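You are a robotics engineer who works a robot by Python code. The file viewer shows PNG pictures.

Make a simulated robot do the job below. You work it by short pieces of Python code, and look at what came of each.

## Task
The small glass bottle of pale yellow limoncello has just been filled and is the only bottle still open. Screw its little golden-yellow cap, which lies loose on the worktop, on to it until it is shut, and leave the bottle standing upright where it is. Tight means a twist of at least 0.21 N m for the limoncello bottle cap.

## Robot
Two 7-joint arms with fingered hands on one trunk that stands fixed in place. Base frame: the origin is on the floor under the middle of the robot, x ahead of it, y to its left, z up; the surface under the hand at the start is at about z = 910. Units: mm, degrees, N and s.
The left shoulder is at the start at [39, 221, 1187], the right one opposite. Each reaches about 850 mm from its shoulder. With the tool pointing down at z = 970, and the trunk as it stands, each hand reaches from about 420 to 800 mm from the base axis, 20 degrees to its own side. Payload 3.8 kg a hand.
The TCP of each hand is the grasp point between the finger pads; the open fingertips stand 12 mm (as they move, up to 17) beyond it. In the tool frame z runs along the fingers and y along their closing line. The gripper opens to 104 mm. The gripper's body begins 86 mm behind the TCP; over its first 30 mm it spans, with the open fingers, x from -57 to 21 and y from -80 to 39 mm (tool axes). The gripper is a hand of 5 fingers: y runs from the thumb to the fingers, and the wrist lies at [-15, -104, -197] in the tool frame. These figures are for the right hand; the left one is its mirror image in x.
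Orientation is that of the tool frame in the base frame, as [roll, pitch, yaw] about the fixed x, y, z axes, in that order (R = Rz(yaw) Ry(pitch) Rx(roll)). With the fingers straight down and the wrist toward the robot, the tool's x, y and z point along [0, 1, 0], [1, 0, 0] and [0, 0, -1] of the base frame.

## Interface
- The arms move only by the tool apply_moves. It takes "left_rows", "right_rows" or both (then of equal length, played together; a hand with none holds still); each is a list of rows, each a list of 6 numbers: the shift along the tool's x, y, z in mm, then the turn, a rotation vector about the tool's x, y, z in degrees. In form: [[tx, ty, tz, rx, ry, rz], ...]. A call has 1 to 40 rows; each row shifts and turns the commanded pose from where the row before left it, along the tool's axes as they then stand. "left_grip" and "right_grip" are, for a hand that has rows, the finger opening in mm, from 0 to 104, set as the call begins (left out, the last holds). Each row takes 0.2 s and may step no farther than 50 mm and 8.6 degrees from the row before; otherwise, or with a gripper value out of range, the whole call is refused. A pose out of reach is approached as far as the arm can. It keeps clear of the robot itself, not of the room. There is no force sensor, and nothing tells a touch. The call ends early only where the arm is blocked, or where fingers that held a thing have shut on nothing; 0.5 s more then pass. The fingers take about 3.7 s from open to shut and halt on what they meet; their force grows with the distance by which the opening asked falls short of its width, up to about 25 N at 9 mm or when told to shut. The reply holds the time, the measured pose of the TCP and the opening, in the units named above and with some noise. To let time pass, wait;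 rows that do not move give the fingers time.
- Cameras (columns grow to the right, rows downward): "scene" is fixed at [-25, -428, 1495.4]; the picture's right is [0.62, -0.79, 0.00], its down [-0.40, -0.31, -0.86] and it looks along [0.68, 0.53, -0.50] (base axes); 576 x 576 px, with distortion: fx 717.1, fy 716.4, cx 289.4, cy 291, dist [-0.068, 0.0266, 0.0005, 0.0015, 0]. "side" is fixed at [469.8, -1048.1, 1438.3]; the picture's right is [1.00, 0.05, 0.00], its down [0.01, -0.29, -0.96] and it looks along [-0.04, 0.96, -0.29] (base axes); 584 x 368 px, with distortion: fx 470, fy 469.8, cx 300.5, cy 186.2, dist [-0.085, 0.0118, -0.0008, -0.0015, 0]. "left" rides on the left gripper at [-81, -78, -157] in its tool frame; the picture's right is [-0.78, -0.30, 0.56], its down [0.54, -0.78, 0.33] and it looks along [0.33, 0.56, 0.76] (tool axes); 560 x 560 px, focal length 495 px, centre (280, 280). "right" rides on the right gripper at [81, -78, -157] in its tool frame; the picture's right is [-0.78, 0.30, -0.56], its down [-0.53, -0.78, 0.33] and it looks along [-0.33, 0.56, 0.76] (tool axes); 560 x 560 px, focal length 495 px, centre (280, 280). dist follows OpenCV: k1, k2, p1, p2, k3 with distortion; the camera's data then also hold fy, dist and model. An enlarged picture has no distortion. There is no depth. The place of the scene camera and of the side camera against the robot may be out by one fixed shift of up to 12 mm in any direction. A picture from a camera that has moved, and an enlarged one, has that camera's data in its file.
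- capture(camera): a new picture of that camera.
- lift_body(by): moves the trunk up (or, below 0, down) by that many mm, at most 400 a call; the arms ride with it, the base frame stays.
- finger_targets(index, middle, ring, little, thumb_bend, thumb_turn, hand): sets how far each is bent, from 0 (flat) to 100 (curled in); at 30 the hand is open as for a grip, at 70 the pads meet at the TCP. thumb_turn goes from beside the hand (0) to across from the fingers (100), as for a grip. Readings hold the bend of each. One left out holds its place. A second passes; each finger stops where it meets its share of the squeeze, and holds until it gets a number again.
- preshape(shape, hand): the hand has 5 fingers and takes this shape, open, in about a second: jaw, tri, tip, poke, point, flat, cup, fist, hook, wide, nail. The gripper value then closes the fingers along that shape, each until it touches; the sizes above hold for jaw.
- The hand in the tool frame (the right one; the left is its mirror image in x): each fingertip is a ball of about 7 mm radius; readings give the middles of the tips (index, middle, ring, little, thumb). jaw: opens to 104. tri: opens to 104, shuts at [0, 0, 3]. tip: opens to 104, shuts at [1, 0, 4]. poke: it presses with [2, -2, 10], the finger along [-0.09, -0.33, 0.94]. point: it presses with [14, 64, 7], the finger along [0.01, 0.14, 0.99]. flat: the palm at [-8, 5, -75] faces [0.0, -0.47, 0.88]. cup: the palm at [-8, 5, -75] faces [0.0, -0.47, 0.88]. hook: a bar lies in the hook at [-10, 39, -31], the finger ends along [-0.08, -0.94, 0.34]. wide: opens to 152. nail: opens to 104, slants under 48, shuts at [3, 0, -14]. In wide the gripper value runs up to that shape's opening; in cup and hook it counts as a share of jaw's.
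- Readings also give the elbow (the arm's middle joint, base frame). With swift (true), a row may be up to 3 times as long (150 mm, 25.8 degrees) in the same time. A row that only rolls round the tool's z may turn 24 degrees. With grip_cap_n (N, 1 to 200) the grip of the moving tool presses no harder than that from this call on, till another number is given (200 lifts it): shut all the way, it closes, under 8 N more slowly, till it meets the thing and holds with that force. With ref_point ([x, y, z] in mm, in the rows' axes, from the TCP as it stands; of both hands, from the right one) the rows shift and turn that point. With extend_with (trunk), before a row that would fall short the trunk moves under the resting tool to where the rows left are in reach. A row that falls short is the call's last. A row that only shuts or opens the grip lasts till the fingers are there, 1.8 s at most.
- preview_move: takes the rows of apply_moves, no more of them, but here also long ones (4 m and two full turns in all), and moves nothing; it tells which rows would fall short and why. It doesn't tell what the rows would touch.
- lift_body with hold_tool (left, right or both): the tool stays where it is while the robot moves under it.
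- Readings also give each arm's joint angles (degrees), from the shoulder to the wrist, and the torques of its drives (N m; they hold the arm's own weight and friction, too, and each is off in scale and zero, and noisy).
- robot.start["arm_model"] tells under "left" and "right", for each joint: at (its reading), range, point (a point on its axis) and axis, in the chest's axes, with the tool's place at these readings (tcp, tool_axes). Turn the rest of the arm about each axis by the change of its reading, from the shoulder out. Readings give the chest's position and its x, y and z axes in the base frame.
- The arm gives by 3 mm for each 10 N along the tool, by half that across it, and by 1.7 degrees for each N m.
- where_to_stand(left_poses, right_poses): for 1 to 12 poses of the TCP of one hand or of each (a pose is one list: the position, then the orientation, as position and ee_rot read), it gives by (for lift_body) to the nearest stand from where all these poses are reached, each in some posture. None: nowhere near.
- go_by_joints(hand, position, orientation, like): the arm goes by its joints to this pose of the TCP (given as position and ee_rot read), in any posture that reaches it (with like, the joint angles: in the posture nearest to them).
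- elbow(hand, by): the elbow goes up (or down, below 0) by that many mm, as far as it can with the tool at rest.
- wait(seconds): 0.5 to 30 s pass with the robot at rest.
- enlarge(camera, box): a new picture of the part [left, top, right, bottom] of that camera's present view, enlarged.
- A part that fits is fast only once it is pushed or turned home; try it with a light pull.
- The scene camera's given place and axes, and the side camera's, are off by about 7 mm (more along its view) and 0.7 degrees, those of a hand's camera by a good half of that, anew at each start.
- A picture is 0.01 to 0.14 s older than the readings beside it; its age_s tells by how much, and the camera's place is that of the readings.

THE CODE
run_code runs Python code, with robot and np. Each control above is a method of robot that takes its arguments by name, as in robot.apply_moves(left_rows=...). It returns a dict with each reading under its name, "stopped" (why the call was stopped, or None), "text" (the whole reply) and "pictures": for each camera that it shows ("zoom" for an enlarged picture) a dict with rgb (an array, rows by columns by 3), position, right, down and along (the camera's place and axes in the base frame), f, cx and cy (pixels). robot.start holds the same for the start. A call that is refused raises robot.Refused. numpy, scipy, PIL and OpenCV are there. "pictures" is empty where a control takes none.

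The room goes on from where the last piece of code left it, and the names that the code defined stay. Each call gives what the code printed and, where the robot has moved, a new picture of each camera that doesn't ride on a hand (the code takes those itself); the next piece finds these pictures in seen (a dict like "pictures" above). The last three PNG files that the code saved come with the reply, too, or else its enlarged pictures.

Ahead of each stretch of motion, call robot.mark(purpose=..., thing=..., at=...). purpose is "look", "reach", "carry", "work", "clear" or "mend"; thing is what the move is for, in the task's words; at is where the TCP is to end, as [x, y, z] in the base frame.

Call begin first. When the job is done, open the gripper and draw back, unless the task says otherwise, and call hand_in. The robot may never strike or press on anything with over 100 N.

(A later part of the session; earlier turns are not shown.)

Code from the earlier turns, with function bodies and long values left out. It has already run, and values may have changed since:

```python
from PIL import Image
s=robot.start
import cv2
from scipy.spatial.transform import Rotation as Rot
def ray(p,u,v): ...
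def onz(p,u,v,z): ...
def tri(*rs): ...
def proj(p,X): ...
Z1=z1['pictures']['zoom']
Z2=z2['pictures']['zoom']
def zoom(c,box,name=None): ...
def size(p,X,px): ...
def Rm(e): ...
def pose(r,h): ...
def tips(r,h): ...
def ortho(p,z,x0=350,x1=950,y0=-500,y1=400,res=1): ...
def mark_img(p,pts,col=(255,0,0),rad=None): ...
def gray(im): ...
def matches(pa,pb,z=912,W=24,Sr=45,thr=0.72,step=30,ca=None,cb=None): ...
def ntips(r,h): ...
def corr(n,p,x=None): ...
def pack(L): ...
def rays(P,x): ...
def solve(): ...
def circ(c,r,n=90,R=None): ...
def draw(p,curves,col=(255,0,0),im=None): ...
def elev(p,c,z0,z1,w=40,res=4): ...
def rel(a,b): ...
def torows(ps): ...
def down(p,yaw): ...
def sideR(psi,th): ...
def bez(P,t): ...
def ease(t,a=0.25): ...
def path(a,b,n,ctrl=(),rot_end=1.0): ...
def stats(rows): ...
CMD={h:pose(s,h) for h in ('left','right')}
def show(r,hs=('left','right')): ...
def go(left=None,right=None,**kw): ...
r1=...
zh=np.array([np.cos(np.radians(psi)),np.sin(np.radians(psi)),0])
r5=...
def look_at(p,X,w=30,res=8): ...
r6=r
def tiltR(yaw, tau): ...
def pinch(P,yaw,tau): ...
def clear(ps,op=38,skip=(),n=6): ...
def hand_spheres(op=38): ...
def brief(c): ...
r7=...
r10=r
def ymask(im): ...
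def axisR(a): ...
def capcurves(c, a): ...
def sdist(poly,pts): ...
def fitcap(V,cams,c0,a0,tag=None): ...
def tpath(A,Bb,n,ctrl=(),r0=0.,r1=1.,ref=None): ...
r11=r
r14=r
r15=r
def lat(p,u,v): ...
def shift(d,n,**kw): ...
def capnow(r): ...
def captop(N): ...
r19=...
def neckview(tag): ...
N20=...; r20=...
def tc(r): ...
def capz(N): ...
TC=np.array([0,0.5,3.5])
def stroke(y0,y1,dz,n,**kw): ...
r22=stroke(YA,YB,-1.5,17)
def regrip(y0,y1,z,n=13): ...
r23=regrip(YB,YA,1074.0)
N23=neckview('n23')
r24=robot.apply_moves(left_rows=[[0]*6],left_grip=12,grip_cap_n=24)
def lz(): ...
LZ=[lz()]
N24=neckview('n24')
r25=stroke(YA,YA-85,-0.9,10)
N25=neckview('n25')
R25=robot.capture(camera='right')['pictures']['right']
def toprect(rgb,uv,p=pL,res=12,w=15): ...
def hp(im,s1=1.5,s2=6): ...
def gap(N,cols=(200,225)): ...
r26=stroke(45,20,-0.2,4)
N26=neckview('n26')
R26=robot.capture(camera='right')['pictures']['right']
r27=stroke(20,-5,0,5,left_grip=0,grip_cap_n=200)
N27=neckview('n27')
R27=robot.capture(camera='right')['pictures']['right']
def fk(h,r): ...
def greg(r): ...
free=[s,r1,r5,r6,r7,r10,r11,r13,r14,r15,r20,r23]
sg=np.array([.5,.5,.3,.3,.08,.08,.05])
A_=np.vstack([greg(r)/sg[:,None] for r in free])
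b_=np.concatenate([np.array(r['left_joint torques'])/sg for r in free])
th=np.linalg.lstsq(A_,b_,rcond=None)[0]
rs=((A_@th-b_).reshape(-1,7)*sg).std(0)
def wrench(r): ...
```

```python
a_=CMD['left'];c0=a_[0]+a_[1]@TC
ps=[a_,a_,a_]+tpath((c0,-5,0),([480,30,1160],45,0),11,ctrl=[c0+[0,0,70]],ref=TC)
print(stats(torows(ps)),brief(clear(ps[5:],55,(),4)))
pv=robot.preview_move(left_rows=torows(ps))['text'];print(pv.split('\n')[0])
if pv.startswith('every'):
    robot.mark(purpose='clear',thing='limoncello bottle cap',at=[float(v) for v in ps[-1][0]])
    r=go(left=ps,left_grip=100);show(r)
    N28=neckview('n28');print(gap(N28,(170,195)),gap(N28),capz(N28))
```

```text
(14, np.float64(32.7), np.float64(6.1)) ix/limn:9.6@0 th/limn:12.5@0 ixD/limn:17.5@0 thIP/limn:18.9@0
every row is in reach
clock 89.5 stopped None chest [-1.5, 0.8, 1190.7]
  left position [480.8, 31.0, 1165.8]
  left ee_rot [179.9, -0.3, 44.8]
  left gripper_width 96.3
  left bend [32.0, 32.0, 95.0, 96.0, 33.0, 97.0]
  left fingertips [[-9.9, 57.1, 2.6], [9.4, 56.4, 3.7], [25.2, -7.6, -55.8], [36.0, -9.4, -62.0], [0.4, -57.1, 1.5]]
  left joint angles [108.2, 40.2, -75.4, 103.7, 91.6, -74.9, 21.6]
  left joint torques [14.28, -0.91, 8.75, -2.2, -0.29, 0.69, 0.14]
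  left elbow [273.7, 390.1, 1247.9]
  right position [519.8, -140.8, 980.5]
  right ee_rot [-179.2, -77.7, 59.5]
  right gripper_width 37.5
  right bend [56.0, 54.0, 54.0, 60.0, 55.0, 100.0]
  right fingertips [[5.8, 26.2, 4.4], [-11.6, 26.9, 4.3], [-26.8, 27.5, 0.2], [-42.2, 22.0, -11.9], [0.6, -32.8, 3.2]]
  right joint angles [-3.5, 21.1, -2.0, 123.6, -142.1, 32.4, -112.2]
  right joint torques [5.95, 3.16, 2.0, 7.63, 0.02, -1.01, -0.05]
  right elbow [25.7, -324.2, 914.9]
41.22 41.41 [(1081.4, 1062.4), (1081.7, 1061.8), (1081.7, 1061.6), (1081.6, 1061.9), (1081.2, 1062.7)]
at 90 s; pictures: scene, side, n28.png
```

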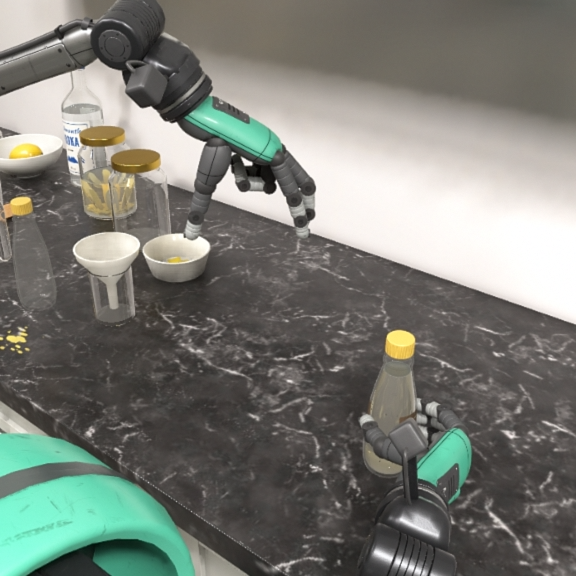

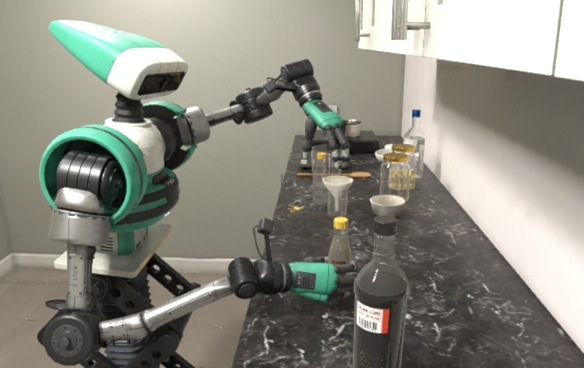

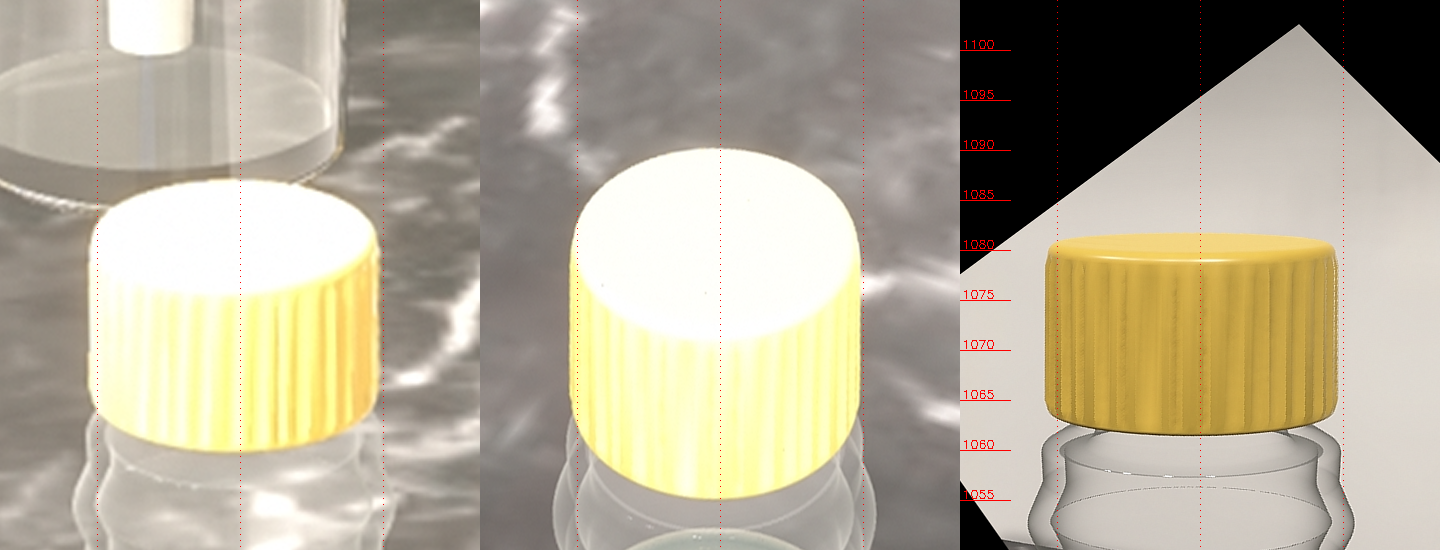

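```python
a_=CMD['right'];e=(a_[0]-115*zh+[0,0,70],a_[1])
ps=[a_]*6+path(a_,e,9,ctrl=[a_[0]-75*zh+[0,0,12]])
pv=robot.preview_move(right_rows=torows(ps))['text'];print(pv)
if pv.startswith('every'):
    robot.mark(purpose='clear',thing='limoncello bottle',at=[float(v) for v in e[0]])
    r=go(right=ps,right_grip=104);show(r,['right'])
    F1=zoom('scene',[280,320,450,490]);F2=zoom('side',[300,210,400,310])
    Image.fromarray(np.hstack([Z1['rgb'],F1['rgb']])).save('e1.png');Image.fromarray(np.hstack([Z2['rgb'],F2['rgb']])).save('e2.png')
```

```text
every row is in reach
right fingertips at the last pose, as now bent (base frame): [[489.0, -249.0, 1056.0], [488.0, -253.0, 1039.0], [486.0, -259.0, 1024.0], [473.0, -270.0, 1012.0], [437.0, -222.0, 1050.0]]
clock 94.5 stopped None chest [-1.3, 0.7, 1190.7]
  right position [464.3, -241.0, 1051.2]
  right ee_rot [-178.8, -77.7, 59.0]
  right gripper_width 96.0
  right bend [33.0, 30.0, 30.0, 31.0, 35.0, 97.0]
  right fingertips [[5.9, 53.4, 3.4], [-10.9, 58.4, 4.3], [-27.5, 59.7, 1.6], [-43.2, 57.8, -18.5], [0.1, -59.8, 0.6]]
  right joint angles [-19.8, 38.3, 22.9, 134.6, -116.0, 32.9, -112.9]
  right joint torques [3.54, 7.15, 3.77, 6.12, 0.15, -1.21, -0.15]
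  right elbow [-31.2, -409.2, 974.8]
at 95 s; pictures: scene, side, e1.png, e2.png
```

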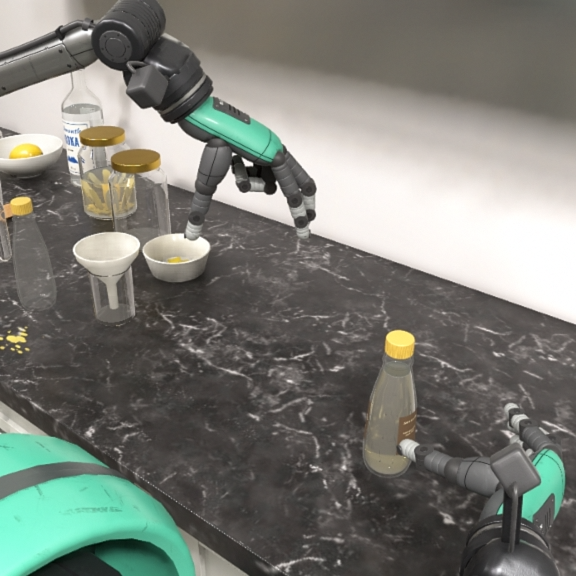

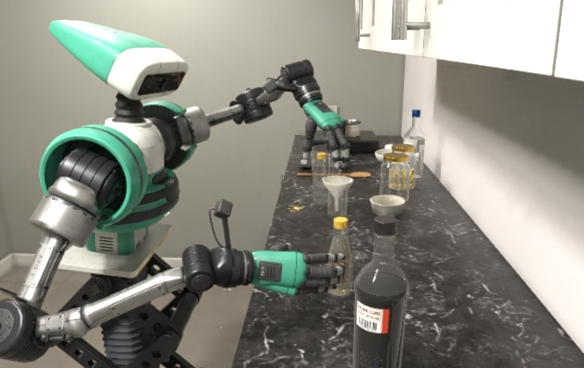

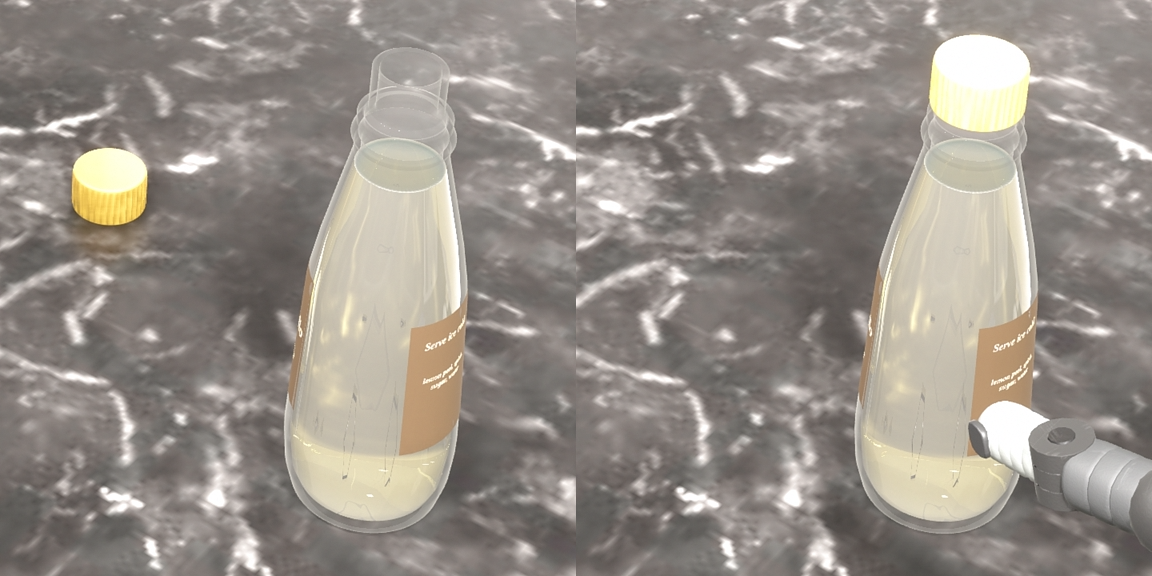

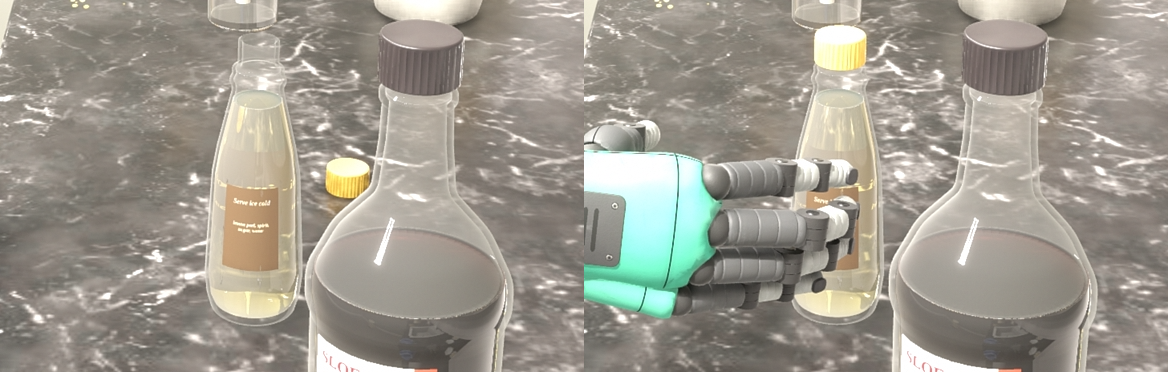

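Request:
hand_in()

```text
Handed in.
```

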